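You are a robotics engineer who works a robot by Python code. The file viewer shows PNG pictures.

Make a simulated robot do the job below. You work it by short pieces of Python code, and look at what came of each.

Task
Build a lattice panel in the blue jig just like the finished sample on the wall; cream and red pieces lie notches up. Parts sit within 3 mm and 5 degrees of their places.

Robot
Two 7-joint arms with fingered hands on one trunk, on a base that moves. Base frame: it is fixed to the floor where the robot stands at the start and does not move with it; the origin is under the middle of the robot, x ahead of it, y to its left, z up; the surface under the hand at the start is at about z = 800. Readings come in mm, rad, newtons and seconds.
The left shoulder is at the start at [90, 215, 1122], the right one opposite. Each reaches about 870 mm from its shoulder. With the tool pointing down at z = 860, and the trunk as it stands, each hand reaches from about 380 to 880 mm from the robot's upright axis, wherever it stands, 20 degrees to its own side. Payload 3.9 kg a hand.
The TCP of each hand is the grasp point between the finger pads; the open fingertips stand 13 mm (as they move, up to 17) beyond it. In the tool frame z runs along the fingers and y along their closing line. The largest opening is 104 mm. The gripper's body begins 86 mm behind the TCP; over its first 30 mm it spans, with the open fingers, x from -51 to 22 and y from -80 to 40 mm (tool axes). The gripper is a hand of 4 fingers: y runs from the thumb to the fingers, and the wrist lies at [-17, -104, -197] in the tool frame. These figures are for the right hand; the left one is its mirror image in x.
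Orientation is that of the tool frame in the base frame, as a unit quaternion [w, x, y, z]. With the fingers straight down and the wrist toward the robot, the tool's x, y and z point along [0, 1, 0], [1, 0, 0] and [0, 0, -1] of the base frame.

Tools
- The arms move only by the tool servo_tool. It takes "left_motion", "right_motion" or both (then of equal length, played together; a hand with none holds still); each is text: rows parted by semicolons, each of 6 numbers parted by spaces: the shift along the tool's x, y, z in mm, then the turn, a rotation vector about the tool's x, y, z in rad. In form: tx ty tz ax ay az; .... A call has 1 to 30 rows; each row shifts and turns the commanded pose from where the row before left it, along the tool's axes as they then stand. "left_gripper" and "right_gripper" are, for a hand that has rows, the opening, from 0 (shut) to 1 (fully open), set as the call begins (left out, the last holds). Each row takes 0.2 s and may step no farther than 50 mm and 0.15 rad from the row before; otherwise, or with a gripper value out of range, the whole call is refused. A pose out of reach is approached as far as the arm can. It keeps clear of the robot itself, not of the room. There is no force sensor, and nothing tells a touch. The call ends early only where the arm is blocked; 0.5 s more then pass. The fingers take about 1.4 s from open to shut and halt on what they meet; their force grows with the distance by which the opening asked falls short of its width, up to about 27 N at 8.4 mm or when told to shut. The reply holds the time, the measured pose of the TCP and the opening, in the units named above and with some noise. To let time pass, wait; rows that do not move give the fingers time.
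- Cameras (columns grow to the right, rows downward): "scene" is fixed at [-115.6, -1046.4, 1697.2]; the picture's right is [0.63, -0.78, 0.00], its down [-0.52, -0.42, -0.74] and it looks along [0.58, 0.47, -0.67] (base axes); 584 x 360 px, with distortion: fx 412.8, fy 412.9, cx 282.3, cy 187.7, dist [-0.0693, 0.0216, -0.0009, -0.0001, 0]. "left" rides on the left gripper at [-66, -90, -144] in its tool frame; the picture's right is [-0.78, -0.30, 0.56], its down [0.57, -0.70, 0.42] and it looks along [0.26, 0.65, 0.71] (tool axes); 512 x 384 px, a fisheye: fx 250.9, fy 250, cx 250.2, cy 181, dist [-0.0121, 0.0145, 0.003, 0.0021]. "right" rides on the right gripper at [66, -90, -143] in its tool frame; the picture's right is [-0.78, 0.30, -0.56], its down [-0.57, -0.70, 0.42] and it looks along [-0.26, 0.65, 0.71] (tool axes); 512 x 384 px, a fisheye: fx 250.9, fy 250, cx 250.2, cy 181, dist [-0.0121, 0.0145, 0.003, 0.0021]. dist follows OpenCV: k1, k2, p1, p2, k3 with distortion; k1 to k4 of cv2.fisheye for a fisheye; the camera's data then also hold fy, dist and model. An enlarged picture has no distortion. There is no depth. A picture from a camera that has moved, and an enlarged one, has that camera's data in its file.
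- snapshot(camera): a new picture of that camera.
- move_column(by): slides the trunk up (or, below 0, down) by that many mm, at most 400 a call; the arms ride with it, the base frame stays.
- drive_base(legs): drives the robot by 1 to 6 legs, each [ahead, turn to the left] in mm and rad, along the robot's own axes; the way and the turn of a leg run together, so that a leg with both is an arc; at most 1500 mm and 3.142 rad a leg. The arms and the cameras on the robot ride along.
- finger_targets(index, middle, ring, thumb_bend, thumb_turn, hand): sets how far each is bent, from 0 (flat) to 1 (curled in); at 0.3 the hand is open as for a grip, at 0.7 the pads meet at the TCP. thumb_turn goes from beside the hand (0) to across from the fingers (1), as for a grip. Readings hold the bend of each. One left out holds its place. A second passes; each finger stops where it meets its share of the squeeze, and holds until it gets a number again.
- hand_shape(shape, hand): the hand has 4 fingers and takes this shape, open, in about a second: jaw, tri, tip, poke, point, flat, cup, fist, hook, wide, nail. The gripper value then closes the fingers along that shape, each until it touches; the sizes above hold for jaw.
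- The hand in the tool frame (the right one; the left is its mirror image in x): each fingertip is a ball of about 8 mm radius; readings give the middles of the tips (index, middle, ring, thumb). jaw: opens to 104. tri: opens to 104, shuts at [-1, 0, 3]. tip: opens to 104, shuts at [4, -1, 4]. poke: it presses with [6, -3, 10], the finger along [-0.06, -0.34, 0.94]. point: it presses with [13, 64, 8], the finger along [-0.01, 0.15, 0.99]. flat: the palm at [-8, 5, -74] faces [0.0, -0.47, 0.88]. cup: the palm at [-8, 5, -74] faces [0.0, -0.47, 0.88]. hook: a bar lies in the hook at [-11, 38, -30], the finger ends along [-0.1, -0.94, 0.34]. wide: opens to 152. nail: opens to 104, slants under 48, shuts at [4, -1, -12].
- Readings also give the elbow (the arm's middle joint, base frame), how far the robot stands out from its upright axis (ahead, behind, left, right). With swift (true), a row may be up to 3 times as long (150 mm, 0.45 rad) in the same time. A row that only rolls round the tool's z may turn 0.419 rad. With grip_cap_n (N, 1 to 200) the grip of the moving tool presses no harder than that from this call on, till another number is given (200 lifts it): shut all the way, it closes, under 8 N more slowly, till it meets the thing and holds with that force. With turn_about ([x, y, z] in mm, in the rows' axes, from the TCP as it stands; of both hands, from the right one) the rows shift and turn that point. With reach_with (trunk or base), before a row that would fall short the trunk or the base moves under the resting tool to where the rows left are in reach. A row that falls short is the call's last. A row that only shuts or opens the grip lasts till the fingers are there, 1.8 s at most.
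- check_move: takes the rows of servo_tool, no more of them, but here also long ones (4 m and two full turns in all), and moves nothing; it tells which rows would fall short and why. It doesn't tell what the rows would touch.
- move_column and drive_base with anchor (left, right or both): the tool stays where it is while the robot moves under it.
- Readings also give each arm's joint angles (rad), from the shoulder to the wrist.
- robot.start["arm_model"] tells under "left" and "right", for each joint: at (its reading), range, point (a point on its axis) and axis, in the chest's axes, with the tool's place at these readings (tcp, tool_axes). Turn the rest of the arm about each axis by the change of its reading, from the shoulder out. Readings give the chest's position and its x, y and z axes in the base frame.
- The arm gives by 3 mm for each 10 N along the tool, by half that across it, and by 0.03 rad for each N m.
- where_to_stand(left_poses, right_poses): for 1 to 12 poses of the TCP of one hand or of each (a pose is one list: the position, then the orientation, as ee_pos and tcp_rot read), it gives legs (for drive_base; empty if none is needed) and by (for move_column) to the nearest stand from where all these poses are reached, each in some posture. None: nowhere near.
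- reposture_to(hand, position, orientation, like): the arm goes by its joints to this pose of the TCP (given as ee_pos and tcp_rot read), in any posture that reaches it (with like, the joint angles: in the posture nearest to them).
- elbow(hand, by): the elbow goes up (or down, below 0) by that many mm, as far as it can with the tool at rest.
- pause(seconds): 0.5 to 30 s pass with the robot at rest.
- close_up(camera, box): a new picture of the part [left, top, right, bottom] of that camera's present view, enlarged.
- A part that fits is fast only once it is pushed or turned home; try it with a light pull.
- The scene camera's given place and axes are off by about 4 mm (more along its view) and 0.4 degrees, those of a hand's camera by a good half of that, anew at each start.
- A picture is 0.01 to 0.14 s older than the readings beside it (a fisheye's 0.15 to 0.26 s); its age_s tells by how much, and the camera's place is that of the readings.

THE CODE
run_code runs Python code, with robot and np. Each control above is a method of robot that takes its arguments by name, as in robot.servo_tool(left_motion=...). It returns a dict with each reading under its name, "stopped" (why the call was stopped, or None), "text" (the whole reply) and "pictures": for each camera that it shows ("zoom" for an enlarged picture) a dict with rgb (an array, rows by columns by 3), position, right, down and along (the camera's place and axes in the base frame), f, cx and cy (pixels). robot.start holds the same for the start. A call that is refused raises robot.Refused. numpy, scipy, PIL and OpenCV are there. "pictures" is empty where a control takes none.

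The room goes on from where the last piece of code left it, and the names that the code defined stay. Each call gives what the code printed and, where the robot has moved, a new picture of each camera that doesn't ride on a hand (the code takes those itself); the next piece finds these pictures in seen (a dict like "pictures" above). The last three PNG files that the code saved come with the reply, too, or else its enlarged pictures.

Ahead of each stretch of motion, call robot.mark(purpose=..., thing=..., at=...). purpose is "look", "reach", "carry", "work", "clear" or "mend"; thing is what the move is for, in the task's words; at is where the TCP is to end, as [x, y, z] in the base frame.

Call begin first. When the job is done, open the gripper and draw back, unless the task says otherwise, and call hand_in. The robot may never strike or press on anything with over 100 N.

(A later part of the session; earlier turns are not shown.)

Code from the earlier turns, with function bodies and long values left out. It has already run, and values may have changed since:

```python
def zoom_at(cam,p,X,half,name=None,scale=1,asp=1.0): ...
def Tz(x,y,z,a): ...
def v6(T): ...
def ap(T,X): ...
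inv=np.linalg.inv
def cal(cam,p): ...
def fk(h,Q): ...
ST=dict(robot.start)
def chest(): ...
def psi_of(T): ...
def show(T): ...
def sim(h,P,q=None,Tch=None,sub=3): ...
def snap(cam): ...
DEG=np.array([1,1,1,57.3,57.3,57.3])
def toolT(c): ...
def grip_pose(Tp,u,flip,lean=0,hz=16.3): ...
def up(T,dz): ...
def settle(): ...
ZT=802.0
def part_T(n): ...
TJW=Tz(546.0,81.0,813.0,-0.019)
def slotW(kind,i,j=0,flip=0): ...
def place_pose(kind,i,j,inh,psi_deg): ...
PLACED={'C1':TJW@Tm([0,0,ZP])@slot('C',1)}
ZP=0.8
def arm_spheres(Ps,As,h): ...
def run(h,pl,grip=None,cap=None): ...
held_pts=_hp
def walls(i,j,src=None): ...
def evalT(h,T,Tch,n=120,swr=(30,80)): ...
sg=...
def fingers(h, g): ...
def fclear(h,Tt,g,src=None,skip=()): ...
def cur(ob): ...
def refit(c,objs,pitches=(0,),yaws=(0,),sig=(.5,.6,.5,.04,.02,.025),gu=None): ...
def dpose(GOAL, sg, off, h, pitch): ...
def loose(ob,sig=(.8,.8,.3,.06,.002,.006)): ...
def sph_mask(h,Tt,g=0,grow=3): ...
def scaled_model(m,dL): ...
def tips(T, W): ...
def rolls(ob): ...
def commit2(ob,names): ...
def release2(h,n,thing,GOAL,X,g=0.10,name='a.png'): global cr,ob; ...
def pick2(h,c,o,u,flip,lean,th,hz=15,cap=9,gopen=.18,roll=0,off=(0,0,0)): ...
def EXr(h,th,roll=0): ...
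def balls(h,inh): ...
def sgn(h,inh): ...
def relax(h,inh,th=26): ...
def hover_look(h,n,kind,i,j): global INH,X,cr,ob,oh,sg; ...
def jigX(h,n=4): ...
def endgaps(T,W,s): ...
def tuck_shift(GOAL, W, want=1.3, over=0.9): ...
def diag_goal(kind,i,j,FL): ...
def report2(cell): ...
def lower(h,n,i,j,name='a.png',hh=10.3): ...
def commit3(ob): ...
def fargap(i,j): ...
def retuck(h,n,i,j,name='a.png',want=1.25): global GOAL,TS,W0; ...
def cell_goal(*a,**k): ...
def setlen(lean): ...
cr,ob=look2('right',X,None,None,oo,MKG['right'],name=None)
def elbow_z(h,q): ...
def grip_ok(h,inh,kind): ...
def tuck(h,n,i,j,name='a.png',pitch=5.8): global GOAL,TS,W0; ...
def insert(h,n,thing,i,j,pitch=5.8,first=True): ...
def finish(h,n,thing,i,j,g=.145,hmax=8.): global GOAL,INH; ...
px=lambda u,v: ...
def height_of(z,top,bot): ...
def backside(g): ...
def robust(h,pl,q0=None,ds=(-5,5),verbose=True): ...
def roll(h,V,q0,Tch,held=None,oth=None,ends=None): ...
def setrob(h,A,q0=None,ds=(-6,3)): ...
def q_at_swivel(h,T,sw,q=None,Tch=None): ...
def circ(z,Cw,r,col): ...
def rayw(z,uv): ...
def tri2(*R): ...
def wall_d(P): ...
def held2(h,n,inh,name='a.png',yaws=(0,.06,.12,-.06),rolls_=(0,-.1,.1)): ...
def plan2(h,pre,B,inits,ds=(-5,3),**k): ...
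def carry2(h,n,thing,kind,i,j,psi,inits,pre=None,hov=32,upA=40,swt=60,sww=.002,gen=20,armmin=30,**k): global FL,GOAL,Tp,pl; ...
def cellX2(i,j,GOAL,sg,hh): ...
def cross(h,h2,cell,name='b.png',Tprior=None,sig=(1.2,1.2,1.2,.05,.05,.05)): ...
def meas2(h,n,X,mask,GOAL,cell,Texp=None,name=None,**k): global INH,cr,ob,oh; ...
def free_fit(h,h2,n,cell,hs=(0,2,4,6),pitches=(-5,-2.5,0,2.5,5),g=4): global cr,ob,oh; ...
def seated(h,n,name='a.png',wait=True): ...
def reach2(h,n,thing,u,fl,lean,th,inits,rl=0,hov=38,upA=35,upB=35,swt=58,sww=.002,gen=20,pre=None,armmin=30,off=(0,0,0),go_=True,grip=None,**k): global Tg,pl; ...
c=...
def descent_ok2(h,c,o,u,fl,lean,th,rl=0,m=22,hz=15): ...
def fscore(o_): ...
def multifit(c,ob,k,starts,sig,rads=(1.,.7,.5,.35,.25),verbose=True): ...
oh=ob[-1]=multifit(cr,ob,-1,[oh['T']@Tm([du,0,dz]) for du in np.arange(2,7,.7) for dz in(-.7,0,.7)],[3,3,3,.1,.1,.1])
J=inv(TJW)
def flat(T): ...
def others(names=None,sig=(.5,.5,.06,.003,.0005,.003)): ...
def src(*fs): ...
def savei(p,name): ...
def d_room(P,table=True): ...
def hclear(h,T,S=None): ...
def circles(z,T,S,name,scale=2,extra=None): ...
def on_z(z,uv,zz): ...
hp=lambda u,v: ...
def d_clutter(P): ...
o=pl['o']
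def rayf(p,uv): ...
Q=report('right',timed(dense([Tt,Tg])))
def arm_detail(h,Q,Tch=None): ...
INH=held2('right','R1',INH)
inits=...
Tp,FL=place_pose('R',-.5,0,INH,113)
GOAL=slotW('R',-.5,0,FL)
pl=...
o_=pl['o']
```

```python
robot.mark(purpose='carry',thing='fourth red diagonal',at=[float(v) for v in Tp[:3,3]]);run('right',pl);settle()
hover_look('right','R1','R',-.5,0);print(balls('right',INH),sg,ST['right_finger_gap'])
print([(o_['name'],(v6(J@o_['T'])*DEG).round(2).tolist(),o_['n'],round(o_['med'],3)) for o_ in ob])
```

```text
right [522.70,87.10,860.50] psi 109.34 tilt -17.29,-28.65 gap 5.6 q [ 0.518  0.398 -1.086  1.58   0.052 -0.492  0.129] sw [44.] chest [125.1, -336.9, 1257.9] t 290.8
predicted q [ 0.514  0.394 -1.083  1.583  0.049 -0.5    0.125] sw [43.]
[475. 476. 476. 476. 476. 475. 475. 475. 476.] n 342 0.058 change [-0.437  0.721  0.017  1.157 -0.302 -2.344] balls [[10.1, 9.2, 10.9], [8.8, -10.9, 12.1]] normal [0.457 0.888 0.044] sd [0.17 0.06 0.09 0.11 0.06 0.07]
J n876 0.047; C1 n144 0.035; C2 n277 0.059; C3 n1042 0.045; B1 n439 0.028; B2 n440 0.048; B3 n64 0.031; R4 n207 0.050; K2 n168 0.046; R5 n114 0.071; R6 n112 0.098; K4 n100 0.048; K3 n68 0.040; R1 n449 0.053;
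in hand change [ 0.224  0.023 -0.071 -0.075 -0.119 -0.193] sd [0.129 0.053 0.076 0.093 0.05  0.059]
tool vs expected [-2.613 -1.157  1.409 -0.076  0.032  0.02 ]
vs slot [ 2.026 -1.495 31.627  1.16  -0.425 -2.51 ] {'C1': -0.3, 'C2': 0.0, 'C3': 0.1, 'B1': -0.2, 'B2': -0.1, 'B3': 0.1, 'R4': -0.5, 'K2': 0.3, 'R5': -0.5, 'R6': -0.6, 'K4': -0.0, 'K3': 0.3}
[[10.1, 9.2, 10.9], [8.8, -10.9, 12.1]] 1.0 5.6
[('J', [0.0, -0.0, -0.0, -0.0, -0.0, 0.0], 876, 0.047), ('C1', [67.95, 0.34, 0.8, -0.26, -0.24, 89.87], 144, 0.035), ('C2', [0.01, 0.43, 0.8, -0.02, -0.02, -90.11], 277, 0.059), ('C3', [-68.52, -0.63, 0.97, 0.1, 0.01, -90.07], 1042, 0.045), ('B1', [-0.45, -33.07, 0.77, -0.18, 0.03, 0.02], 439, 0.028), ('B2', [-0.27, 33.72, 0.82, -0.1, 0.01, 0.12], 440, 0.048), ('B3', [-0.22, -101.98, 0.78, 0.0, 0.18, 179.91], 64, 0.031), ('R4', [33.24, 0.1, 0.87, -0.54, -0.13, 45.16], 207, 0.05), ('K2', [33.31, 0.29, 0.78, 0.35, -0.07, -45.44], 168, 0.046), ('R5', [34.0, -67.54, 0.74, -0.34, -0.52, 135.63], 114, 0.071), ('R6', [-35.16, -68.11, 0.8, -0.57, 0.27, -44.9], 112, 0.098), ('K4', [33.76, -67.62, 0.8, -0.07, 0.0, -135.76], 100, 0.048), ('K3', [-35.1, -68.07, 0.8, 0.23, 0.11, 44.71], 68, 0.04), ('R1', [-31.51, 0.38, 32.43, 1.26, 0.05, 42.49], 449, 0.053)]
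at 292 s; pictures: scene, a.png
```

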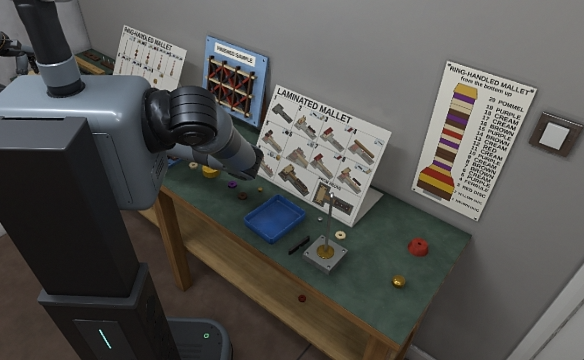

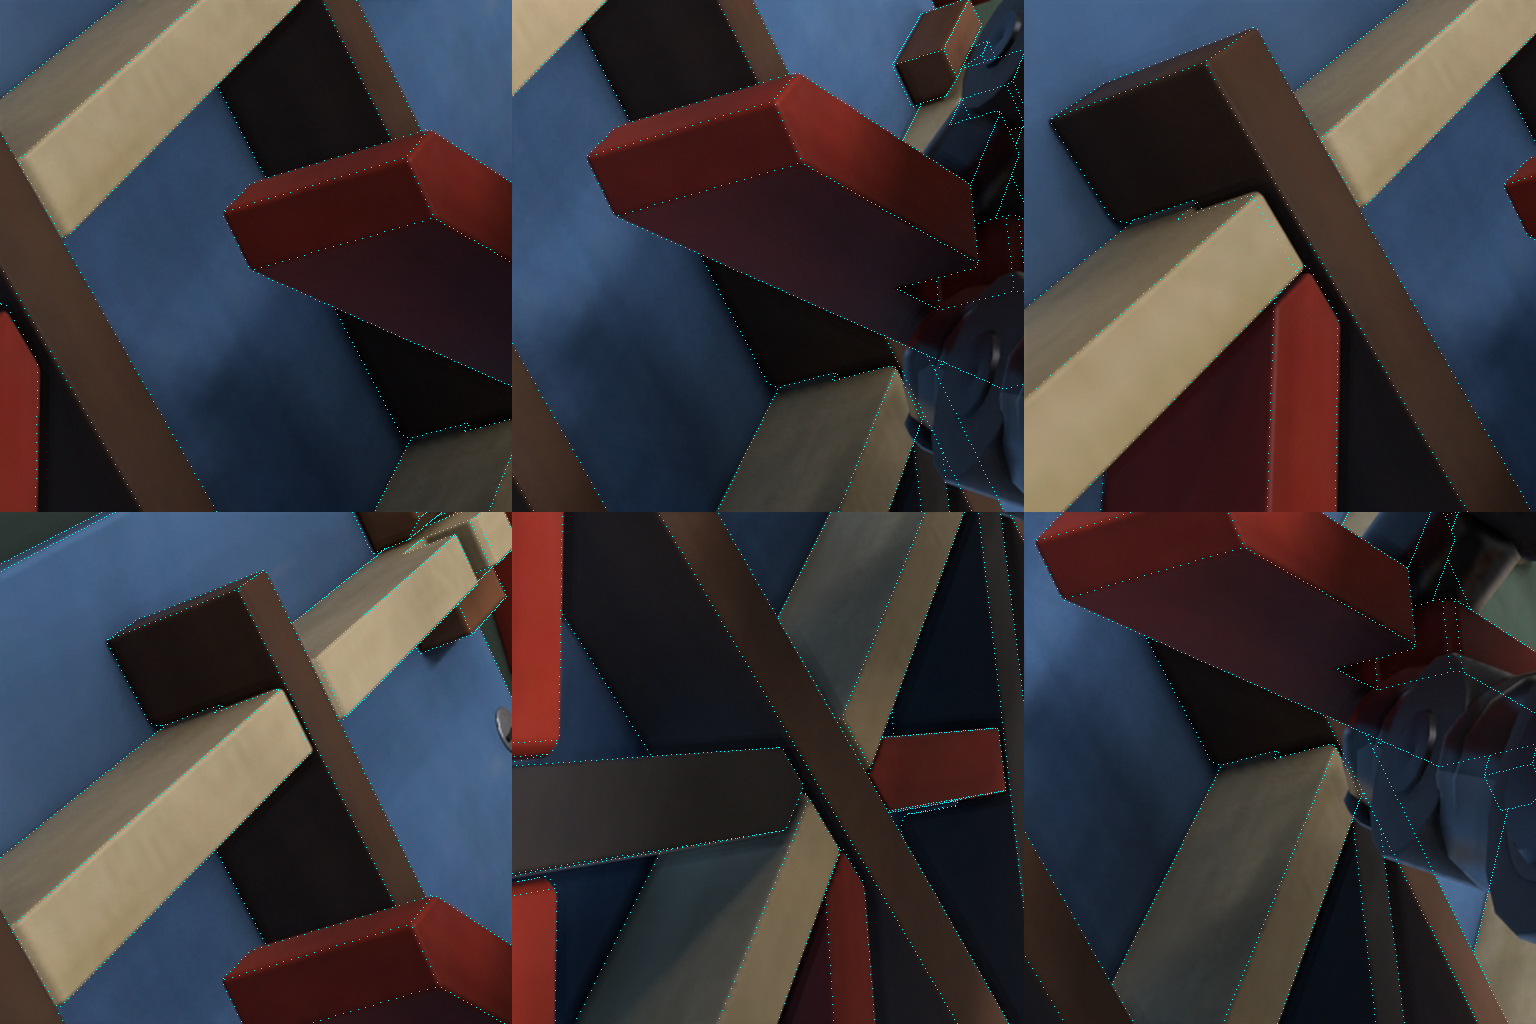

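```python
T2,cl=cross('right','left',(-.5,0));d_=v6(inv(oh['T'])@T2)
if np.abs(d_[:3]).max()<1.2:
    okk=insert('right','R1','fourth red diagonal',-.5,0);print(okk);print(rolls(ob))
```

```text
two views [('453', '0.047'), ('256', '0.078')] shift [-0.221 -0.099  0.154  0.444  0.015 -0.069] [468, 463, 468]
[0.9  0.91 0.02 0.01] [({'C3': 0.06, 'B1': -0.99}, 13.9), ({'C2': 1.79, 'B2': 1.06}, 21.9)]
right [515.50,87.60,848.10] psi 113.20 tilt -17.93,-34.10 gap 4.3 q [ 0.443  0.361 -1.066  1.534 -0.098 -0.401  0.098] sw [39.] chest [125.2, -336.8, 1257.9] t 293.2
J n597 0.052; C1 n163 0.039; C2 n234 0.068; C3 n903 0.059; B1 n511 0.060; B2 n427 0.043; B3 n12 0.053; R4 n194 0.056; K2 n157 0.056; R5 n126 0.049; R6 n148 0.046; K4 n94 0.055; K3 n109 0.069; R1 n452 0.066;
in hand change [ 0.749 -0.311 -0.329 -1.254 -0.583  0.591] sd [0.3   0.093 0.146 0.129 0.065 0.095]
tool vs expected [ 1.066  1.184 -0.406  0.163  0.054  0.239]
[385. 381. 383. 254. 383.] n 234 0.063 vs prior [-0.444 -0.454 -0.285  0.113  0.211  0.687] tips [[7.2, 5.5, 4.0], [1.0, -10.8, 1.6]]
J n595 0.051; C1 n163 0.042; C2 n234 0.068; C3 n881 0.057; B1 n511 0.062; B2 n426 0.040; B3 n12 0.050; R4 n196 0.056; K2 n157 0.057; R5 n125 0.054; R6 n147 0.038; K4 n94 0.065; K3 n109 0.067; R1 n456 0.056;
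in hand change [ 0.773  0.055 -0.138 -0.129 -0.364 -0.408] sd [0.305 0.094 0.15  0.132 0.066 0.09 ]
part vs goal [-1.458  1.071 17.852  0.007 -5.826  0.02 ] gaps {'C2': 2.71, 'C3': 0.12, 'B1': 0.37, 'B2': 0.98}
[({'C3': -0.99, 'B1': -0.38}, 13.6), ({'C2': 2.84, 'B2': 0.41}, 21.7)]  []
far gaps [0.98 2.71]
right [518.80,87.60,839.40] psi 111.63 tilt -15.91,-28.83 gap 4.2 q [ 0.539  0.396 -1.126  1.527  0.079 -0.45   0.106] sw [46.] chest [125.1, -336.8, 1257.9] t 294.7
J n774 0.051; C1 n137 0.042; C2 n159 0.065; C3 n1028 0.074; B1 n439 0.038; B2 n351 0.053; B3 n21 0.026; R4 n217 0.040; K2 n125 0.053; R5 n120 0.087; R6 n120 0.056; K4 n98 0.068; K3 n72 0.033; R1 n395 0.054;
in hand change [-1.526  0.1    0.656 -0.438  1.35  -0.069] sd [0.295 0.096 0.133 0.132 0.059 0.09 ]
tool vs expected [ 0.008 -0.361 -0.627  0.083 -0.229 -0.231]
[369. 362. 366. 361. 366.] n 219 0.059 vs prior [-2.501 -0.39   1.449 -0.893  1.06   0.152] tips [[7.2, 5.5, 4.0], [1.0, -10.8, 1.6]]
J n758 0.050; C1 n137 0.042; C2 n162 0.063; C3 n1027 0.074; B1 n432 0.039; B2 n348 0.058; B3 n21 0.018; R4 n218 0.040; K2 n126 0.056; R5 n124 0.094; R6 n121 0.058; K4 n97 0.063; K3 n72 0.034; R1 n390 0.047;
in hand change [ 0.513  0.278 -0.229  0.381 -0.055 -0.071] sd [0.304 0.097 0.139 0.131 0.059 0.09 ]
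part vs goal [-2.426 -0.551 11.89  -0.785  0.832  0.166] gaps {'C2': 1.92, 'C3': 0.1, 'B1': -0.54, 'B2': 1.64}
[({'C3': -0.35, 'B1': -2.16}, 12.4), ({'C2': 2.29, 'B2': 1.93}, 11.3)]  []
finger room [(3, 3.1, [1.0, 2.5, 4.2, 9.1]), (5, 3.9, [2.2, 4.4, 6.2, 9.5]), (7, 5.1, [3.6, 6.3, 7.7, 10.1]), (9, 6.3, [5.2, 8.2, 7.8, 10.9])]
True
{'C1': -0.4, 'C2': -0.1, 'C3': 1.5, 'B1': -0.1, 'B2': -0.2, 'R4': -0.4, 'K2': 0.5, 'R5': -0.4, 'R6': -0.0, 'K4': 0.0, 'K3': -0.2}
at 295 s; pictures: scene, b.png, a.png
```

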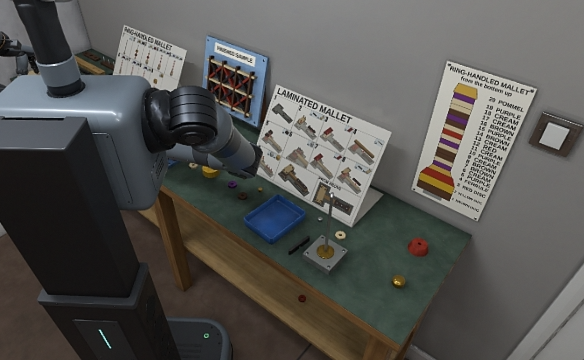

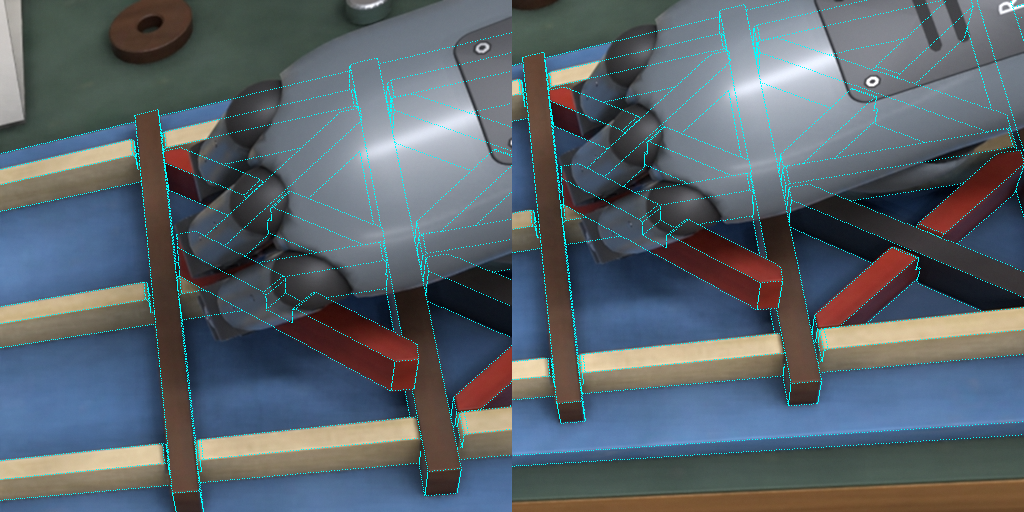

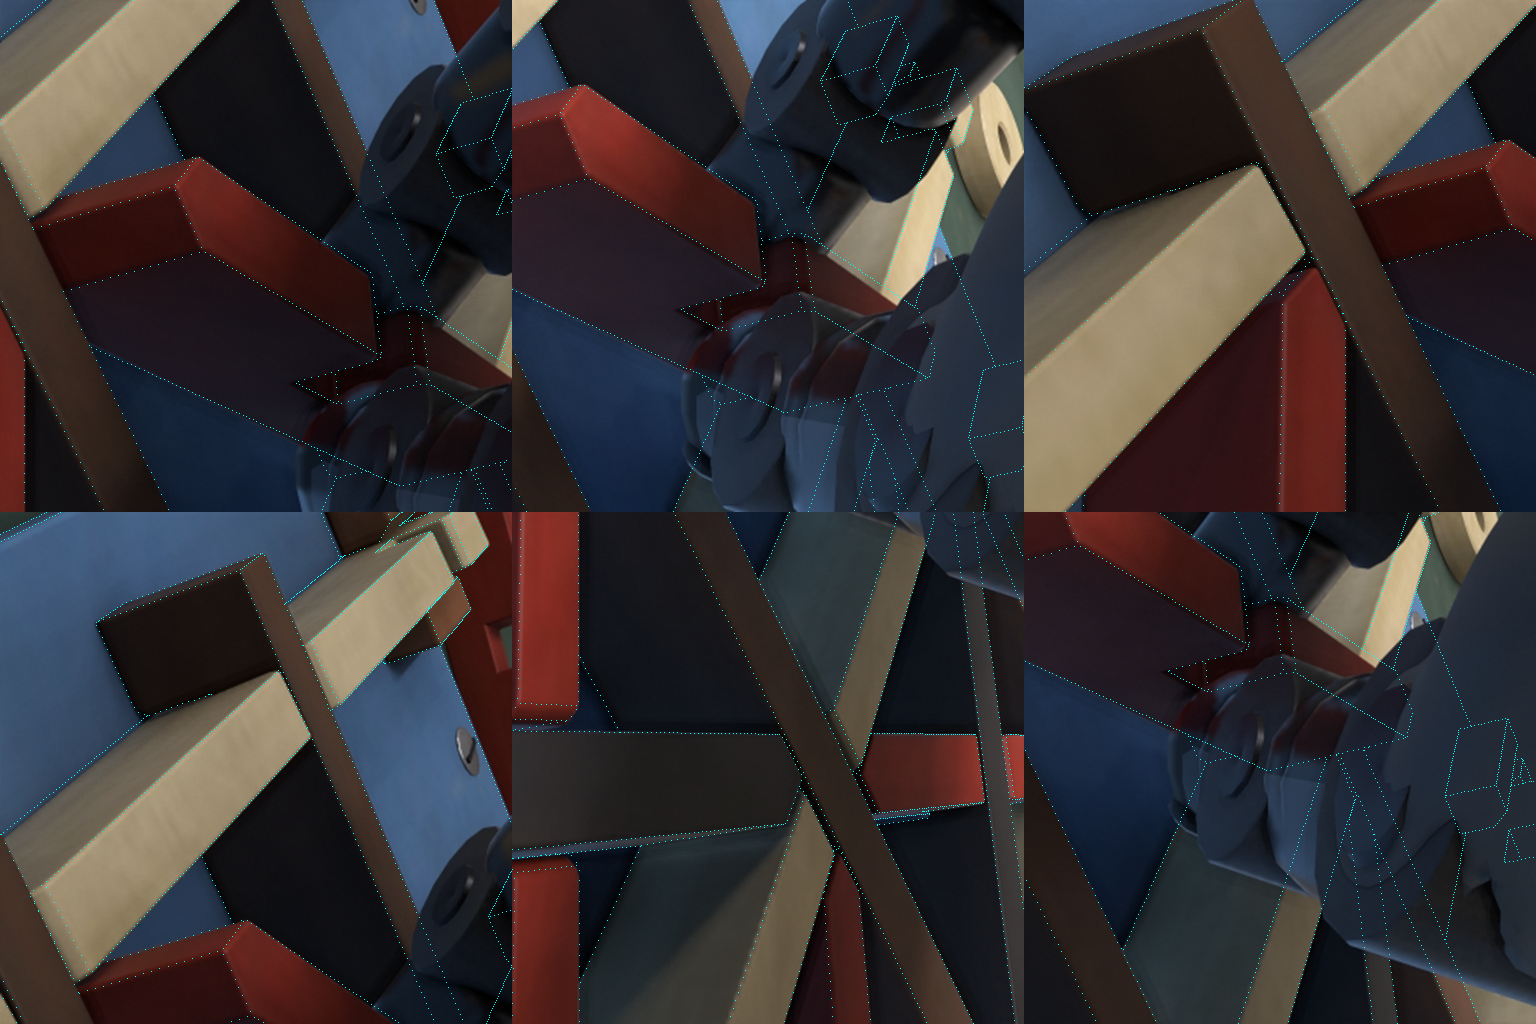

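```python
T2,cl=cross('right','left',(-.5,0));print(v6(inv(GOAL)@T2)*DEG,tips(T2,walls(-.5,0,cur(ob))),'balls',balls('right',inv(toolT(cr))@T2))
print([(o_['name'],(v6(J@o_['T'])*DEG).round(2).tolist(),o_['n'],round(o_['med'],3)) for o_ in ob])
```

```text
two views [('402', '0.066'), ('201', '0.089')] shift [ 1.17   0.492 -0.827  0.647  0.25  -0.469] [282, 329, 314]
[-1.27  -0.067 11.039 -0.141  1.08  -0.309] [({'C3': 0.35, 'B1': 0.82}, 11.7), ({'C2': 1.14, 'B2': 0.58}, 10.3)] balls [[10.0, 7.5, 10.9], [7.6, -9.9, 11.2]]
[('J', [-0.0, 0.0, -0.0, -0.0, 0.0, 0.0], 1197, 0.161), ('C1', [67.56, 0.24, 0.79, -0.29, -0.27, 89.9], 137, 0.042), ('C2', [-0.37, -0.04, 0.85, -0.05, 0.05, -90.08], 162, 0.063), ('C3', [-68.76, -0.05, 0.87, 1.19, -1.21, -90.03], 1027, 0.074), ('B1', [-0.36, -34.34, 0.75, -0.09, 0.03, 0.34], 432, 0.039), ('B2', [-0.4, 33.37, 0.77, -0.17, 0.05, 0.51], 348, 0.058), ('B3', [-0.43, -102.74, 0.8, 0.0, 0.37, 179.86], 21, 0.018), ('R4', [32.99, -0.05, 0.87, -0.4, -0.08, 45.2], 218, 0.04), ('K2', [33.0, -0.16, 0.88, 0.42, -0.2, -45.88], 126, 0.056), ('R5', [33.58, -67.7, 0.88, -0.25, -0.5, 135.7], 124, 0.094), ('R6', [-35.1, -68.18, 0.9, 0.01, 0.14, -44.99], 121, 0.058), ('K4', [33.59, -67.68, 0.77, -0.05, -0.06, -135.84], 97, 0.063), ('K3', [-34.9, -68.43, 0.84, -0.23, -0.1, 45.08], 72, 0.034), ('R1', [-35.58, -1.78, 12.69, -1.07, 0.48, 45.14], 390, 0.047)]
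at 295 s; pictures: b.png
```

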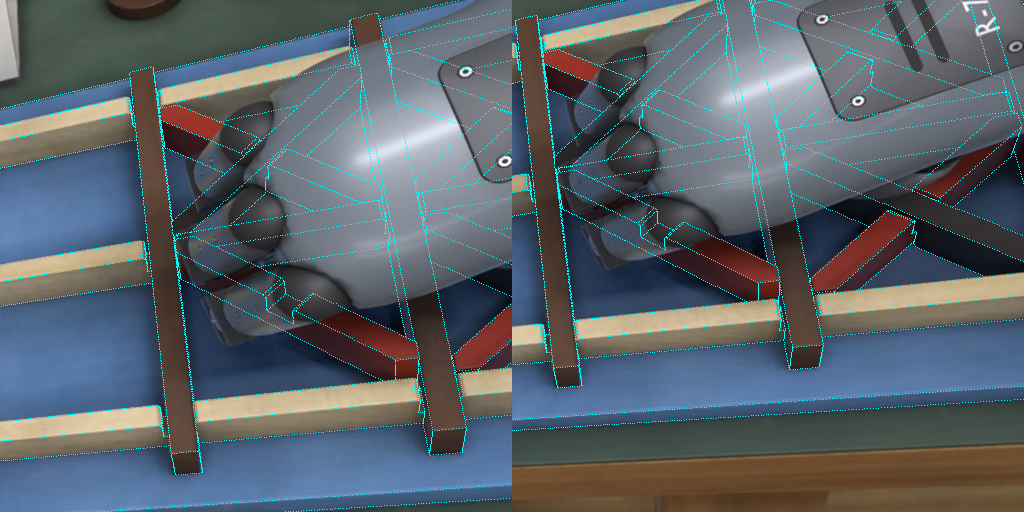

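```python
oh['T']=T2;commit2(ob,['B1','B2','C2']);L_=J@PLACED['C3'];PLACED['C3']=TJW@Tz(-68.6,-1.0,ZP,np.arctan2(L_[1,0],L_[0,0]))
okk=finish('right','R1','fourth red diagonal',-.5,0,g=.145,hmax=7.5);print(okk)
print([(o_['name'],(v6(J@o_['T'])*DEG).round(2).tolist(),o_['n'],round(o_['med'],3)) for o_ in ob]);print(rolls(ob))
```

```text
release height 2.0 [ 1.8 -0.1  1.1 10.4 19.3  2.6  7.6  0.8]
right [518.30,88.40,832.00] psi 112.39 tilt -16.64,-29.73 gap 4.2 q [ 0.515  0.382 -1.117  1.496  0.044 -0.403  0.098] sw [45.] chest [125.1, -336.7, 1257.9] t 296.3
J n623 0.040; C1 n136 0.046; C2 n143 0.054; C3 n980 0.034; B1 n434 0.060; B2 n347 0.035; B3 n12 0.006; R4 n184 0.042; K2 n112 0.053; R5 n121 0.065; R6 n120 0.026; K4 n99 0.058; K3 n85 0.028; R1 n281 0.054;
R1 n 280 0.03 vs goal [-0.484  0.326  0.282  0.67   0.066 -0.316] {'C1': -0.4, 'C2': -0.3, 'C3': 0.2, 'B1': -0.0, 'B2': -0.1, 'R4': -0.4, 'K2': 0.6, 'R5': -0.6, 'R6': 0.5, 'K4': -0.1, 'K3': -0.2, 'R1': 0.7} [[8.2, 14.2, 4.1], [0.3, -15.9, 3.0]]
C1 [67.95 -0.27] 89.95; C2 [-0.36 -0.04] -90.07; C3 [-68.63  -0.13] -90.01; B1 [ -0.4  -34.47] 0.41; B2 [-0.41 33.35] 0.5; B3 [  -0.19 -101.99] 179.84; R4 [33.04  0.  ] 45.21; K2 [33.81 -0.55] -45.4; R5 [ 33.75 -68.18] 134.75; R6 [-34.48 -67.76] -43.7; K4 [ 33.83 -67.78] -135.56; K3 [-34.63 -67.8 ] 44.91; R1 [-34.79  -0.37] 44.26; 
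True
[('J', [0.0, -0.0, -0.0, 0.0, -0.0, 0.0], 627, 0.042), ('C1', [67.66, 0.24, 0.8, -0.3, -0.29, 89.87], 136, 0.047), ('C2', [-0.18, 0.11, 0.86, -0.26, 0.26, -90.17], 143, 0.059), ('C3', [-68.6, -0.13, 0.79, 0.15, -0.18, -90.02], 982, 0.035), ('B1', [-0.41, -34.49, 0.82, -0.11, 0.02, 0.41], 451, 0.074), ('B2', [-0.42, 33.33, 0.81, -0.11, 0.05, 0.5], 348, 0.037), ('B3', [-0.38, -102.83, 0.8, 0.01, 0.22, 179.73], 12, 0.007), ('R4', [33.08, -0.06, 0.88, -0.47, -0.08, 45.21], 184, 0.042), ('K2', [33.19, 0.06, 0.84, 0.59, -0.26, -45.54], 112, 0.051), ('R5', [33.76, -67.66, 0.86, -0.36, -0.66, 135.53], 118, 0.058), ('R6', [-34.37, -67.77, 0.56, 0.57, -0.3, -45.43], 105, 0.041), ('K4', [33.6, -67.69, 0.76, -0.05, 0.15, -135.9], 101, 0.046), ('K3', [-34.85, -68.36, 0.87, -0.14, -0.07, 45.02], 85, 0.031), ('R1', [-34.77, -0.35, 0.84, 0.07, -0.2, 44.27], 288, 0.056)]
{'C1': -0.4, 'C2': -0.3, 'C3': 0.2, 'B1': -0.1, 'B2': -0.1, 'R4': -0.5, 'K2': 0.6, 'R5': -0.6, 'R6': 0.6, 'K4': -0.1, 'K3': -0.2, 'R1': -0.0}
at 298 s; pictures: scene, a.png
```

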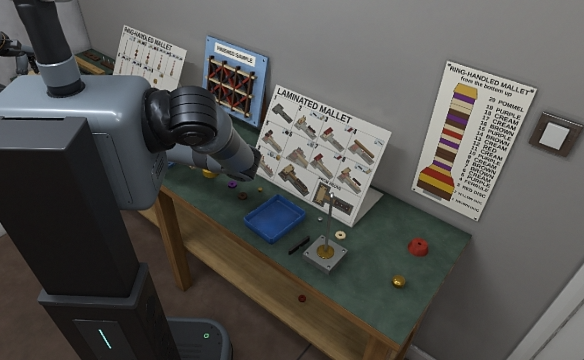

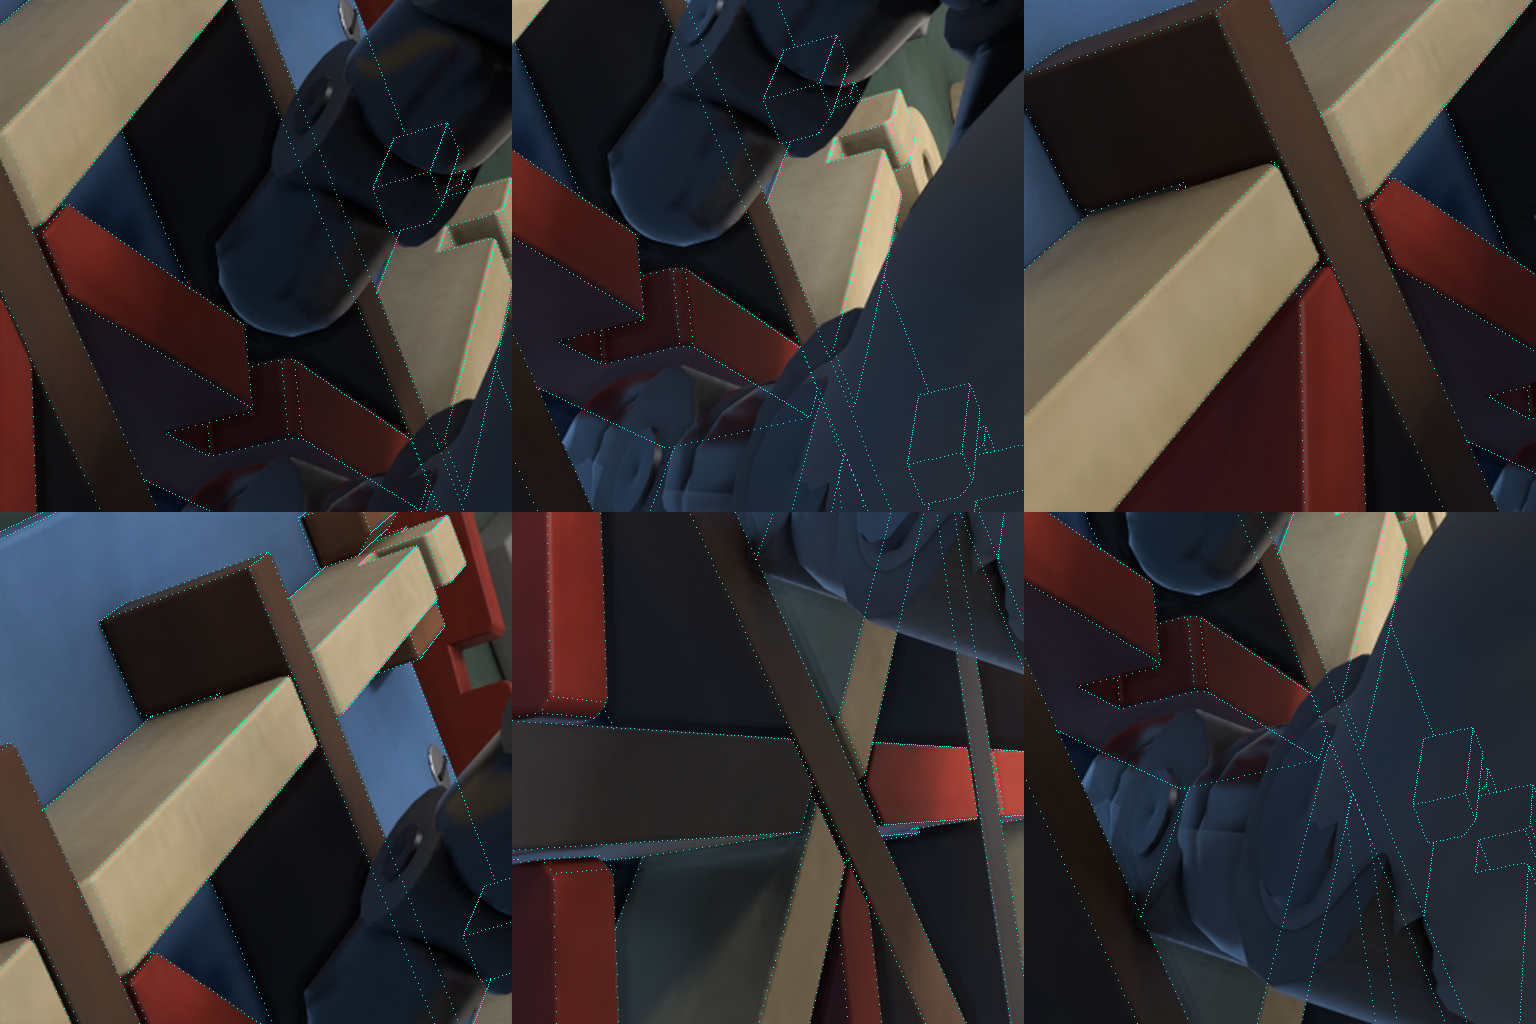

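```python
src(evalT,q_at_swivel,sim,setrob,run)
for u,fl in((15.5,0),(-15.5,0),(15.5,1),(-15.5,1)):
    for lean in(-10,10,20,25,30):
        T=grip_pose(part_T('K1'),u,fl,lean,15)@EXr('right',24,-3);inh=inv(T)@part_T('K1');Tp_,f_=place_pose('K',-.5,0,inh,20)
        print(u,fl,lean,'psi %.0f'%np.degrees(psi_of(T)),hclear('right',T),'| cell psi %.0f'%np.degrees(psi_of(Tp_)),[round(float(fclear('right',up(Tp_,hh),4).min()),1) for hh in(5,7)])
zs=zoom_at('scene',snap('scene'),[520,-640,830],35,'a.png',2,asp=1.5)
```

```text
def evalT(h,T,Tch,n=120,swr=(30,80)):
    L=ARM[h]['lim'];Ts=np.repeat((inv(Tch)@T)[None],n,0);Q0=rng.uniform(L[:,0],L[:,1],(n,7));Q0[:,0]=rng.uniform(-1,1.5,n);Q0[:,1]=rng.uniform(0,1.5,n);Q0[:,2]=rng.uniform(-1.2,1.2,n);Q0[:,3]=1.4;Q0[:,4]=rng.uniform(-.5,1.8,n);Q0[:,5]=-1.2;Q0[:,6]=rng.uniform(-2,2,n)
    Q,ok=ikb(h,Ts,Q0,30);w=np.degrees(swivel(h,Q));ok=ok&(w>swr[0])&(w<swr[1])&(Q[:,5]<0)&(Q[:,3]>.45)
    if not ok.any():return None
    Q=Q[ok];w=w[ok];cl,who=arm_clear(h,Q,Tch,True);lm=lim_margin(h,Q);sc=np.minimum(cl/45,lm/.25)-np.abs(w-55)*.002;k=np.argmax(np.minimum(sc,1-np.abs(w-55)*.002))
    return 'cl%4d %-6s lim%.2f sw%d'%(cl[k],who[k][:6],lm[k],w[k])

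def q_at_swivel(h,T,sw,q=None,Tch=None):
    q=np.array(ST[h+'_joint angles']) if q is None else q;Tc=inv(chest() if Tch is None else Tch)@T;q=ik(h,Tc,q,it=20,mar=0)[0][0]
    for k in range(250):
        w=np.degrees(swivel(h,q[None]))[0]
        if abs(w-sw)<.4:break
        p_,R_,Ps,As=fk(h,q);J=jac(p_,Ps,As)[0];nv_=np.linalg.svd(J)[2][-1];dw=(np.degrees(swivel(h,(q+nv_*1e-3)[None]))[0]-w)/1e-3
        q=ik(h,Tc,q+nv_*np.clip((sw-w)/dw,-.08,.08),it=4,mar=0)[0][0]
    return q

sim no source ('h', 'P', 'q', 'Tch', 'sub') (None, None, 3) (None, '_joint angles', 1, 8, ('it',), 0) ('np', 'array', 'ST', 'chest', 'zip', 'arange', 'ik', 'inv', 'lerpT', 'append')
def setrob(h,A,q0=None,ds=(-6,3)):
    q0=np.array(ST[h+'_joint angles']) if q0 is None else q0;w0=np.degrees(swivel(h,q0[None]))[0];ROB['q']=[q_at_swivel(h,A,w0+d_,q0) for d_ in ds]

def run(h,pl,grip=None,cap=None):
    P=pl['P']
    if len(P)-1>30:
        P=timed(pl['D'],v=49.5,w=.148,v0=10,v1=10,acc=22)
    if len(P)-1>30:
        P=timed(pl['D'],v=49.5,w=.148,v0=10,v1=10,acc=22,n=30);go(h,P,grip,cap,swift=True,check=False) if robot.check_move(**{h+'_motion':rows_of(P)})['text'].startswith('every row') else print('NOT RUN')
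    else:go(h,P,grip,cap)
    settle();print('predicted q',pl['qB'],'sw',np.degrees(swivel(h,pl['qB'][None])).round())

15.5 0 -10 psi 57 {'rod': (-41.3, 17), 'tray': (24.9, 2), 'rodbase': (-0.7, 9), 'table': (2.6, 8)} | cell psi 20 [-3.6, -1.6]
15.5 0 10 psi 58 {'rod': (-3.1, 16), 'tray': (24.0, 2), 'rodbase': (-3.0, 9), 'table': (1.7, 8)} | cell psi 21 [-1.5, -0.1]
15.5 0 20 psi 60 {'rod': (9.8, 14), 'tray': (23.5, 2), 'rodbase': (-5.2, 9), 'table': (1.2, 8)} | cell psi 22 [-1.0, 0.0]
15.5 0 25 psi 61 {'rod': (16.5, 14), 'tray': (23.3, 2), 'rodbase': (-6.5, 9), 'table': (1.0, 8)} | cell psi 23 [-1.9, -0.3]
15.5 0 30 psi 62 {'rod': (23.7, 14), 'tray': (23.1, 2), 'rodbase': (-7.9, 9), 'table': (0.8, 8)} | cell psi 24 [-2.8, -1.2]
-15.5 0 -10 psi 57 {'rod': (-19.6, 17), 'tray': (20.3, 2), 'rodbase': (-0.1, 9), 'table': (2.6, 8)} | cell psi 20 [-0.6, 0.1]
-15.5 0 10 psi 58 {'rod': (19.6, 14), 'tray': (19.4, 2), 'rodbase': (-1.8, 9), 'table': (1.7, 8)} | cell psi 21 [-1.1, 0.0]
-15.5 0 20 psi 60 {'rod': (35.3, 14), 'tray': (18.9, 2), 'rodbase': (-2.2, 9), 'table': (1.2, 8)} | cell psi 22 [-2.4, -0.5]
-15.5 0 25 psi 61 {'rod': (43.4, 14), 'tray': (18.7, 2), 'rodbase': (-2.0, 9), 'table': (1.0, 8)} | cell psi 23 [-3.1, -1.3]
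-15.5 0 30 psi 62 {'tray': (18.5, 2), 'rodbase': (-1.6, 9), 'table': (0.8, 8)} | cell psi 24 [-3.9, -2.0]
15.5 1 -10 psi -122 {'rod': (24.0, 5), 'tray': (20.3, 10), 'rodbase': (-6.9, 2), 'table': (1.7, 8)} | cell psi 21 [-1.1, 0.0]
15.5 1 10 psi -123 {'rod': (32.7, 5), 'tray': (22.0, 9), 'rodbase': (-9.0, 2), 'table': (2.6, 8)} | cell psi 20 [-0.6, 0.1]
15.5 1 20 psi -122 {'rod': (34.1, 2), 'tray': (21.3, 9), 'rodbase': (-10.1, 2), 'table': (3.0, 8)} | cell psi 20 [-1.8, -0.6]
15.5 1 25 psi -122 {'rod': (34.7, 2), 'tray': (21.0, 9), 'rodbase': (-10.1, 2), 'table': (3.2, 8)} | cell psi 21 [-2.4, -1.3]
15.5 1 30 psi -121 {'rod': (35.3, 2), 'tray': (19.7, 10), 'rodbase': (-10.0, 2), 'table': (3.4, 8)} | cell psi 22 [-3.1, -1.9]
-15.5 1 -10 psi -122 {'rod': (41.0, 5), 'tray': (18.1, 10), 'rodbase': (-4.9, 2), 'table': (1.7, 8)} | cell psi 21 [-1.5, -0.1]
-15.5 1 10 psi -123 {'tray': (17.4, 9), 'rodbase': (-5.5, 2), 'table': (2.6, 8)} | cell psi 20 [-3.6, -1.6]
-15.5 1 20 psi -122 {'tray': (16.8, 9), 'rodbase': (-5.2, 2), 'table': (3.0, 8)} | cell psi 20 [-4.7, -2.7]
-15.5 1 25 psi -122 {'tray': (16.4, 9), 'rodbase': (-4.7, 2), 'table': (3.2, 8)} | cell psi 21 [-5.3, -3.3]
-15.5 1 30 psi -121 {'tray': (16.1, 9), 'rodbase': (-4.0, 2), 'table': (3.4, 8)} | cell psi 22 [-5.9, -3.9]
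at 298 s; pictures: a.png
```

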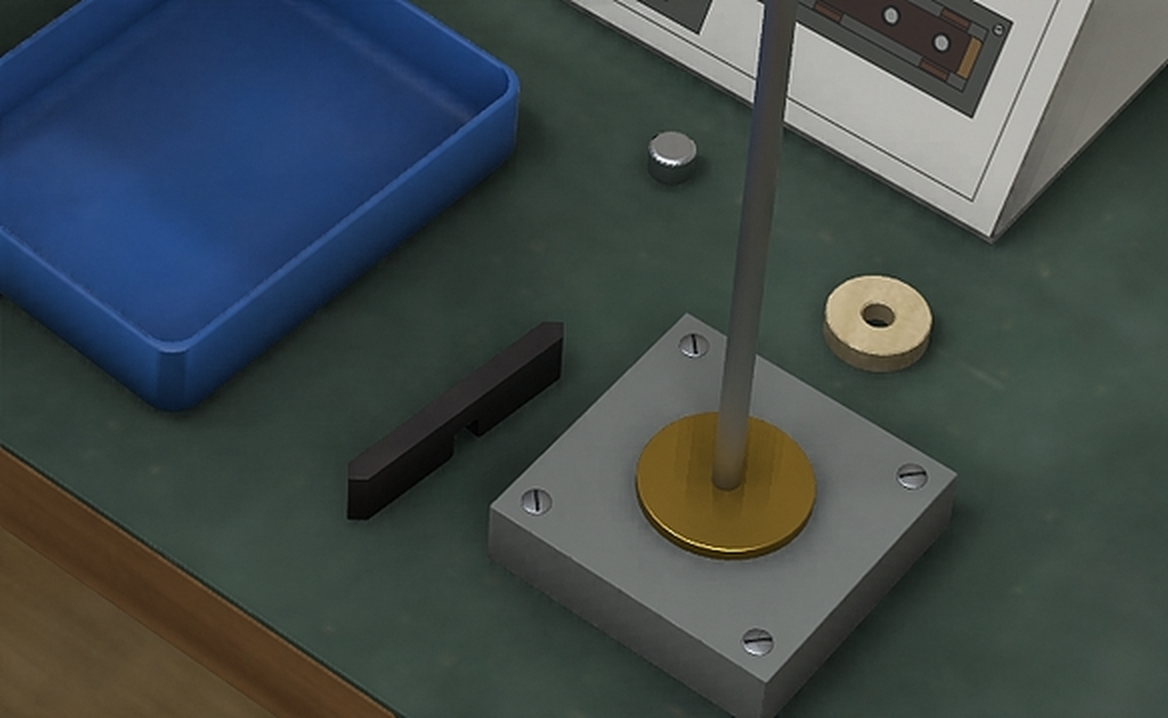

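```python
zsc=cal('scene',zs)
K1top=[on_z(zsc,hp(*uv),ZT+17.42) for uv in[(349,480),(563,323)]];print('K1 tips seen',np.round(K1top,1),'model',ap(part_T('K1'),[[-41.3,0,17.4],[41.3,0,17.4]]).round(1))
dK=ap(part_T('K1'),[[-41.3,0,17.4],[41.3,0,17.4]]).mean(0)-np.mean(K1top,0)
RB=np.array([on_z(zsc,hp(*uv),ZT+19.3)+dK for uv in[(491,508),(688,314),(956,474),(766,682)]]);print(RB.round(1),ap(inv(part_T('K1')),RB).round(1))
print('rod foot',on_z(zsc,hp(728,480),ZT+23)+dK,'disc edge',on_z(zsc,hp(637,482),ZT+23)+dK)
def d_prism(P,C,z):
    C=np.asarray(C)[:,:2];E=np.roll(C,-1,0)-C;D=P[...,None,:2]-C;t=np.clip((D*E).sum(-1)/(E*E).sum(-1),0,1);d=np.linalg.norm(D-t[...,None]*E,axis=-1).min(-1)
    cr_=E[:,0]*D[...,1]-E[:,1]*D[...,0];ins=(cr_>0).all(-1)|(cr_<0).all(-1);return np.hypot(np.where(ins,0,d),np.clip(P[...,2]-z,0,None))
d_clutter1=d_clutter
def d_clutter(P):
    d=dict(d_clutter1(P));d['rodbase']=np.minimum(d_prism(P,RB,ZT+19.8),np.hypot(np.clip(np.hypot(P[...,0]-523,P[...,1]+689)-22,0,None),np.clip(P[...,2]-ZT-26,0,None)));return d
for u,leans in((15.5,(20,25,30)),(13,(20,25,30)),(-15.5,(5,10,15))):
    for lean in leans:
      for rl in(-3,1,5):
        T=grip_pose(part_T('K1'),u,0,lean,15.5)@EXr('right',24,rl);S=fingers('right',5)
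        print(u,lean,rl,'psi %.0f'%np.degrees(psi_of(T)),{k:v for k,v in hclear('right',T).items() if k in('rod','rodbase')},'thumb',(d_clutter(ap(T,S[:,:3]))['rodbase']-S[:,3])[5:].round(1),evalT('right',T,chest()))
```

```text
K1 tips seen [[ 463.5 -610.2  819.3]
 [ 545.2 -622.   819.3]] model [[ 463.8 -609.4  819.2]
 [ 545.5 -621.6  819.2]]
[[ 478.9 -645.9  821.1]
 [ 568.7 -647.5  821.1]
 [ 566.9 -736.3  821.1]
 [ 477.7 -734.8  821.1]] [[ -21.   -33.9   19.3]
 [  68.1  -22.2   19.3]
 [  79.5 -110.2   19.3]
 [  -9.  -122.    19.3]]
rod foot [ 523.891 -691.211  824.823] disc edge [ 508.02  -672.664  824.823]
15.5 20 -3 psi 60 {'rod': (9.8, 14), 'rodbase': (0.7, 9)} thumb [ 5.9  1.8 -0.4] cl  30 rod    lim0.23 sw54
15.5 20 1 psi 58 {'rod': (15.7, 14), 'rodbase': (2.9, 9)} thumb [6.  2.6 1.8] cl  30 rod    lim0.19 sw54
15.5 20 5 psi 57 {'rod': (19.8, 16), 'rodbase': (4.4, 8)} thumb [6.1 3.6 3.9] cl  32 rod    lim0.18 sw52
15.5 25 -3 psi 61 {'rod': (16.5, 14), 'rodbase': (-0.5, 9)} thumb [ 5.9  1.9 -1.2] cl  42 rod    lim0.19 sw55
15.5 25 1 psi 59 {'rod': (22.0, 14), 'rodbase': (1.8, 9)} thumb [6.  2.7 0.9] cl  43 rod    lim0.18 sw55
15.5 25 5 psi 58 {'rod': (27.8, 14), 'rodbase': (4.0, 9)} thumb [6.1 3.6 3.1] cl  45 rod    lim0.15 sw54
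15.5 30 -3 psi 62 {'rod': (23.7, 14), 'rodbase': (-1.7, 9)} thumb [ 5.8  2.  -2.1] cl  38 bench  lim0.16 sw59
15.5 30 1 psi 60 {'rod': (28.8, 14), 'rodbase': (0.6, 9)} thumb [6.  2.8 0.1] cl  42 bench  lim0.15 sw57
15.5 30 5 psi 58 {'rod': (34.3, 14), 'rodbase': (2.8, 9)} thumb [6.1 3.7 2.2] cl  46 bench  lim0.12 sw57
13 20 -3 psi 60 {'rod': (11.6, 14), 'rodbase': (0.8, 9)} thumb [ 6.2  2.1 -0.2] cl  32 rod    lim0.21 sw55
13 20 1 psi 58 {'rod': (17.3, 14), 'rodbase': (3.1, 9)} thumb [6.3 2.9 2. ] cl  33 rod    lim0.18 sw51
13 20 5 psi 57 {'rod': (22.2, 16), 'rodbase': (4.7, 8)} thumb [6.4 3.9 4.1] cl  35 rod    lim0.18 sw52
13 25 -3 psi 61 {'rod': (18.5, 14), 'rodbase': (-0.3, 9)} thumb [ 6.2  2.2 -1. ] cl  44 rod    lim0.20 sw56
13 25 1 psi 59 {'rod': (23.8, 14), 'rodbase': (1.9, 9)} thumb [6.3 3.  1.1] cl  45 rod    lim0.17 sw55
13 25 5 psi 58 {'rod': (29.5, 14), 'rodbase': (4.2, 9)} thumb [6.4 4.  3.3] cl  48 rod    lim0.15 sw54
13 30 -3 psi 62 {'rod': (25.8, 14), 'rodbase': (-1.5, 9)} thumb [ 6.2  2.3 -1.8] cl  38 bench  lim0.16 sw59
13 30 1 psi 60 {'rod': (30.8, 14), 'rodbase': (0.8, 9)} thumb [6.3 3.1 0.3] cl  42 bench  lim0.14 sw58
13 30 5 psi 58 {'rod': (36.1, 14), 'rodbase': (3.0, 9)} thumb [6.5 4.  2.4] cl  46 bench  lim0.12 sw57
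-15.5 5 -3 psi 58 {'rod': (12.5, 14), 'rodbase': (5.0, 9)} thumb [9.9 5.6 3.9] cl  23 rod    lim0.22 sw55
-15.5 5 1 psi 57 {'rod': (17.4, 17), 'rodbase': (7.4, 9)} thumb [10.   6.5  6.1] cl  22 rod    lim0.21 sw52
-15.5 5 5 psi 57 {'rod': (19.5, 17), 'rodbase': (8.3, 8)} thumb [10.1  7.5  8.3] cl  23 rod    lim0.17 sw54
-15.5 10 -3 psi 58 {'rod': (19.6, 14), 'rodbase': (4.8, 9)} thumb [9.9 5.7 3.7] cl  35 rod    lim0.21 sw55
-15.5 10 1 psi 58 {'rod': (24.4, 14), 'rodbase': (7.1, 9)} thumb [10.   6.5  5.9] cl  35 rod    lim0.19 sw54
-15.5 10 5 psi 57 {'rod': (29.7, 14), 'rodbase': (8.4, 8)} thumb [10.1  7.6  8.1] cl  37 rod    lim0.15 sw51
-15.5 15 -3 psi 59 {'rod': (27.3, 14), 'rodbase': (4.6, 9)} thumb [9.9 5.7 3.6] cl  48 rod    lim0.19 sw55
-15.5 15 1 psi 58 {'rod': (31.7, 14), 'rodbase': (7.0, 9)} thumb [10.   6.6  5.8] cl  49 rod    lim0.17 sw54
-15.5 15 5 psi 57 {'rod': (36.6, 14), 'rodbase': (8.4, 8)} thumb [10.1  7.6  8. ] cl  50 rod    lim0.14 sw53
at 298 s; pictures: none, as the robot has not moved
```

```python
inits=[[[525,-90,905,1.7,-.2,-.45],[520,-330,905,1.4,-.15,-.42],[510,-540,900,1.1,-.1,-.4]],[[545,-90,905,1.6,-.2,-.45],[545,-330,905,1.3,-.15,-.42],[520,-530,895,1.05,-.1,-.4]]]
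reach2('right','K1','fourth black diagonal',14.5,0,24,26,inits,rl=2,hov=38,upA=32,upB=24,swt=55,pre=[(0,0,16)],off=(0,4,0),go_=False,tiltw=0)
o_=pl['o'];print({k:np.round(v,0 if k!='lim' else 2).tolist() for k,v in o_.items() if k in('clut',)})
for T in pl['P']:print(show(T),hclear('right',T))
print(arm_detail('right',sim('right',pl['P'])[0]))
```

```text
[520.28,-619.39,817.95] psi 56.78 tilt -8.49,-22.53 (23, 'rod')
[np.float64(95.6), np.float64(99.5)]
cost 95.6 rows 25 arm 43 hand 26 clut 22 self 49 lim -0.19(j1) err 0.045 sw 87 zmax 909 tilt 38 [-1.319  0.229  0.425  2.043 -1.157  0.569  1.073] [[640.56, -8.8, 903.49, 0.98, -0.3, -0.79], [630.09, -218.95, 916.01, 0.28, -0.47, -0.23], [671.14, -385.73, 869.81, 0.43, -0.51, -0.33]]
robust False [(-5, 41, np.float64(0.03), 62), (3, 41, np.float64(0.03), 62)]
not run [59. 65. 71. 75. 78. 81. 82. 77. 71. 65. 60. 57. 54. 54. 54. 54. 56. 60. 64. 70. 73. 74. 72. 66. 62. 59. 59. 62. 68. 75. 77. 60. 49. 44. 43. 44. 45. 45. 45. 45.] [162. 163. 164. 165. 166. 166. 165. 163. 159. 156. 155. 156. 162. 161. 152. 145. 139. 135. 117.  95.  76.  58.  46.  41.  39.  39.  43.  51.  62.  76.  81.  60.  43.
  34.  30.  29.  28.  27.  26.  26.] [ 0.81  0.82  0.82  0.83  0.82  0.82  0.8   0.77  0.74  0.69  0.65  0.62  0.59  0.57  0.56  0.56  0.57  0.59  0.61  0.65  0.69  0.63  0.59  0.55  0.52  0.47  0.36  0.23
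  0.1  -0.02 -0.09 -0.11 -0.14 -0.17 -0.18 -0.19 -0.19 -0.19 -0.18 -0.17]
{'clut': [153.0, 154.0, 155.0, 156.0, 155.0, 151.0, 145.0, 136.0, 124.0, 112.0, 97.0, 79.0, 64.0, 55.0, 56.0, 65.0, 51.0, 47.0, 54.0, 64.0, 68.0, 79.0, 94.0, 108.0, 81.0, 54.0, 32.0, 25.0, 22.0, 22.0, 22.0, 22.0, 23.0, 30.0, 36.0, 39.0, 38.0, 34.0, 30.0, 25.0]}
[518.55,88.02,831.98] psi 112.38 tilt -16.43,-29.74 {'table': (14.1, 8)}
[518.55,88.02,842.81] psi 112.38 tilt -16.43,-29.74 {'table': (25.0, 8)}
[521.72,85.50,867.16] psi 111.09 tilt -16.39,-30.17 {}
[536.23,73.99,878.36] psi 105.19 tilt -16.18,-32.13 {}
[552.22,61.06,884.13] psi 98.63 tilt -15.95,-34.25 {}
[567.82,47.05,888.51] psi 91.94 tilt -15.79,-36.13 {}
[582.77,31.37,892.30] psi 85.05 tilt -15.75,-37.62 {}
[596.80,13.51,895.76] psi 77.94 tilt -15.87,-38.59 {}
[609.42,-7.19,899.01] psi 70.57 tilt -16.22,-38.82 {}
[619.84,-31.61,902.11] psi 62.96 tilt -16.90,-38.00 {}
[627.21,-60.38,904.97] psi 55.21 tilt -17.99,-35.86 {}
[631.86,-93.54,907.31] psi 47.50 tilt -19.47,-32.57 {}
[634.59,-131.92,908.72] psi 39.91 tilt -21.29,-28.35 {}
[636.51,-175.83,908.39] psi 32.94 tilt -23.30,-23.73 {}
[639.39,-219.94,905.42] psi 28.08 tilt -25.05,-20.13 {}
[644.13,-263.62,899.55] psi 25.94 tilt -26.28,-18.29 {}
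[647.92,-307.13,892.08] psi 26.38 tilt -26.75,-17.98 {'rsign': (41.7, 0)}
[647.30,-350.82,884.79] psi 28.87 tilt -26.28,-18.61 {'rsign': (38.5, 0)}
[639.72,-394.09,879.40] psi 32.59 tilt -24.83,-19.53 {'rsign': (42.4, 0), 'tray': (33.2, 8)}
[625.16,-435.82,876.64] psi 36.71 tilt -22.60,-20.28 {'tray': (25.1, 8)}
[606.28,-475.89,875.59] psi 40.94 tilt -19.94,-20.86 {'tray': (24.7, 8)}
[584.76,-514.64,875.42] psi 45.21 tilt -17.01,-21.35 {'tray': (25.2, 8)}
[562.22,-551.27,875.44] psi 49.37 tilt -14.01,-21.78 {'tray': (26.2, 8)}
[543.10,-580.64,874.79] psi 52.76 tilt -11.49,-22.11 {'rod': (35.7, 16), 'tray': (30.4, 0)}
[528.84,-602.36,872.16] psi 55.27 tilt -9.62,-22.37 {'rod': (28.9, 16), 'tray': (37.5, 0)}
[520.87,-614.50,864.17] psi 56.67 tilt -8.57,-22.52 {'rod': (26.7, 14), 'tray': (39.3, 2), 'rodbase': (33.1, 8)}
[520.28,-615.39,855.95] psi 56.78 tilt -8.49,-22.53 {'rod': (26.3, 14), 'tray': (33.4, 2), 'rodbase': (25.5, 8), 'table': (40.0, 8)}
({'rod': (41, 15), 'tray': (86, 13)}, [[298.0, -481.0, 1269.0], [254.0, -498.0, 1236.0], [210.0, -516.0, 1203.0], [165.0, -534.0, 1169.0], [121.0, -552.0, 1136.0], [77.0, -569.0, 1103.0], [128.0, -588.0, 1089.0], [180.0, -606.0, 1075.0], [218.0, -613.0, 1073.0], [256.0, -621.0, 1070.0], [293.0, -629.0, 1068.0], [331.0, -637.0, 1066.0], [369.0, -645.0, 1063.0], [407.0, -652.0, 1061.0], [398.0, -692.0, 1026.0], [433.0, -669.0, 991.0]])
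at 298 s; pictures: scene
```

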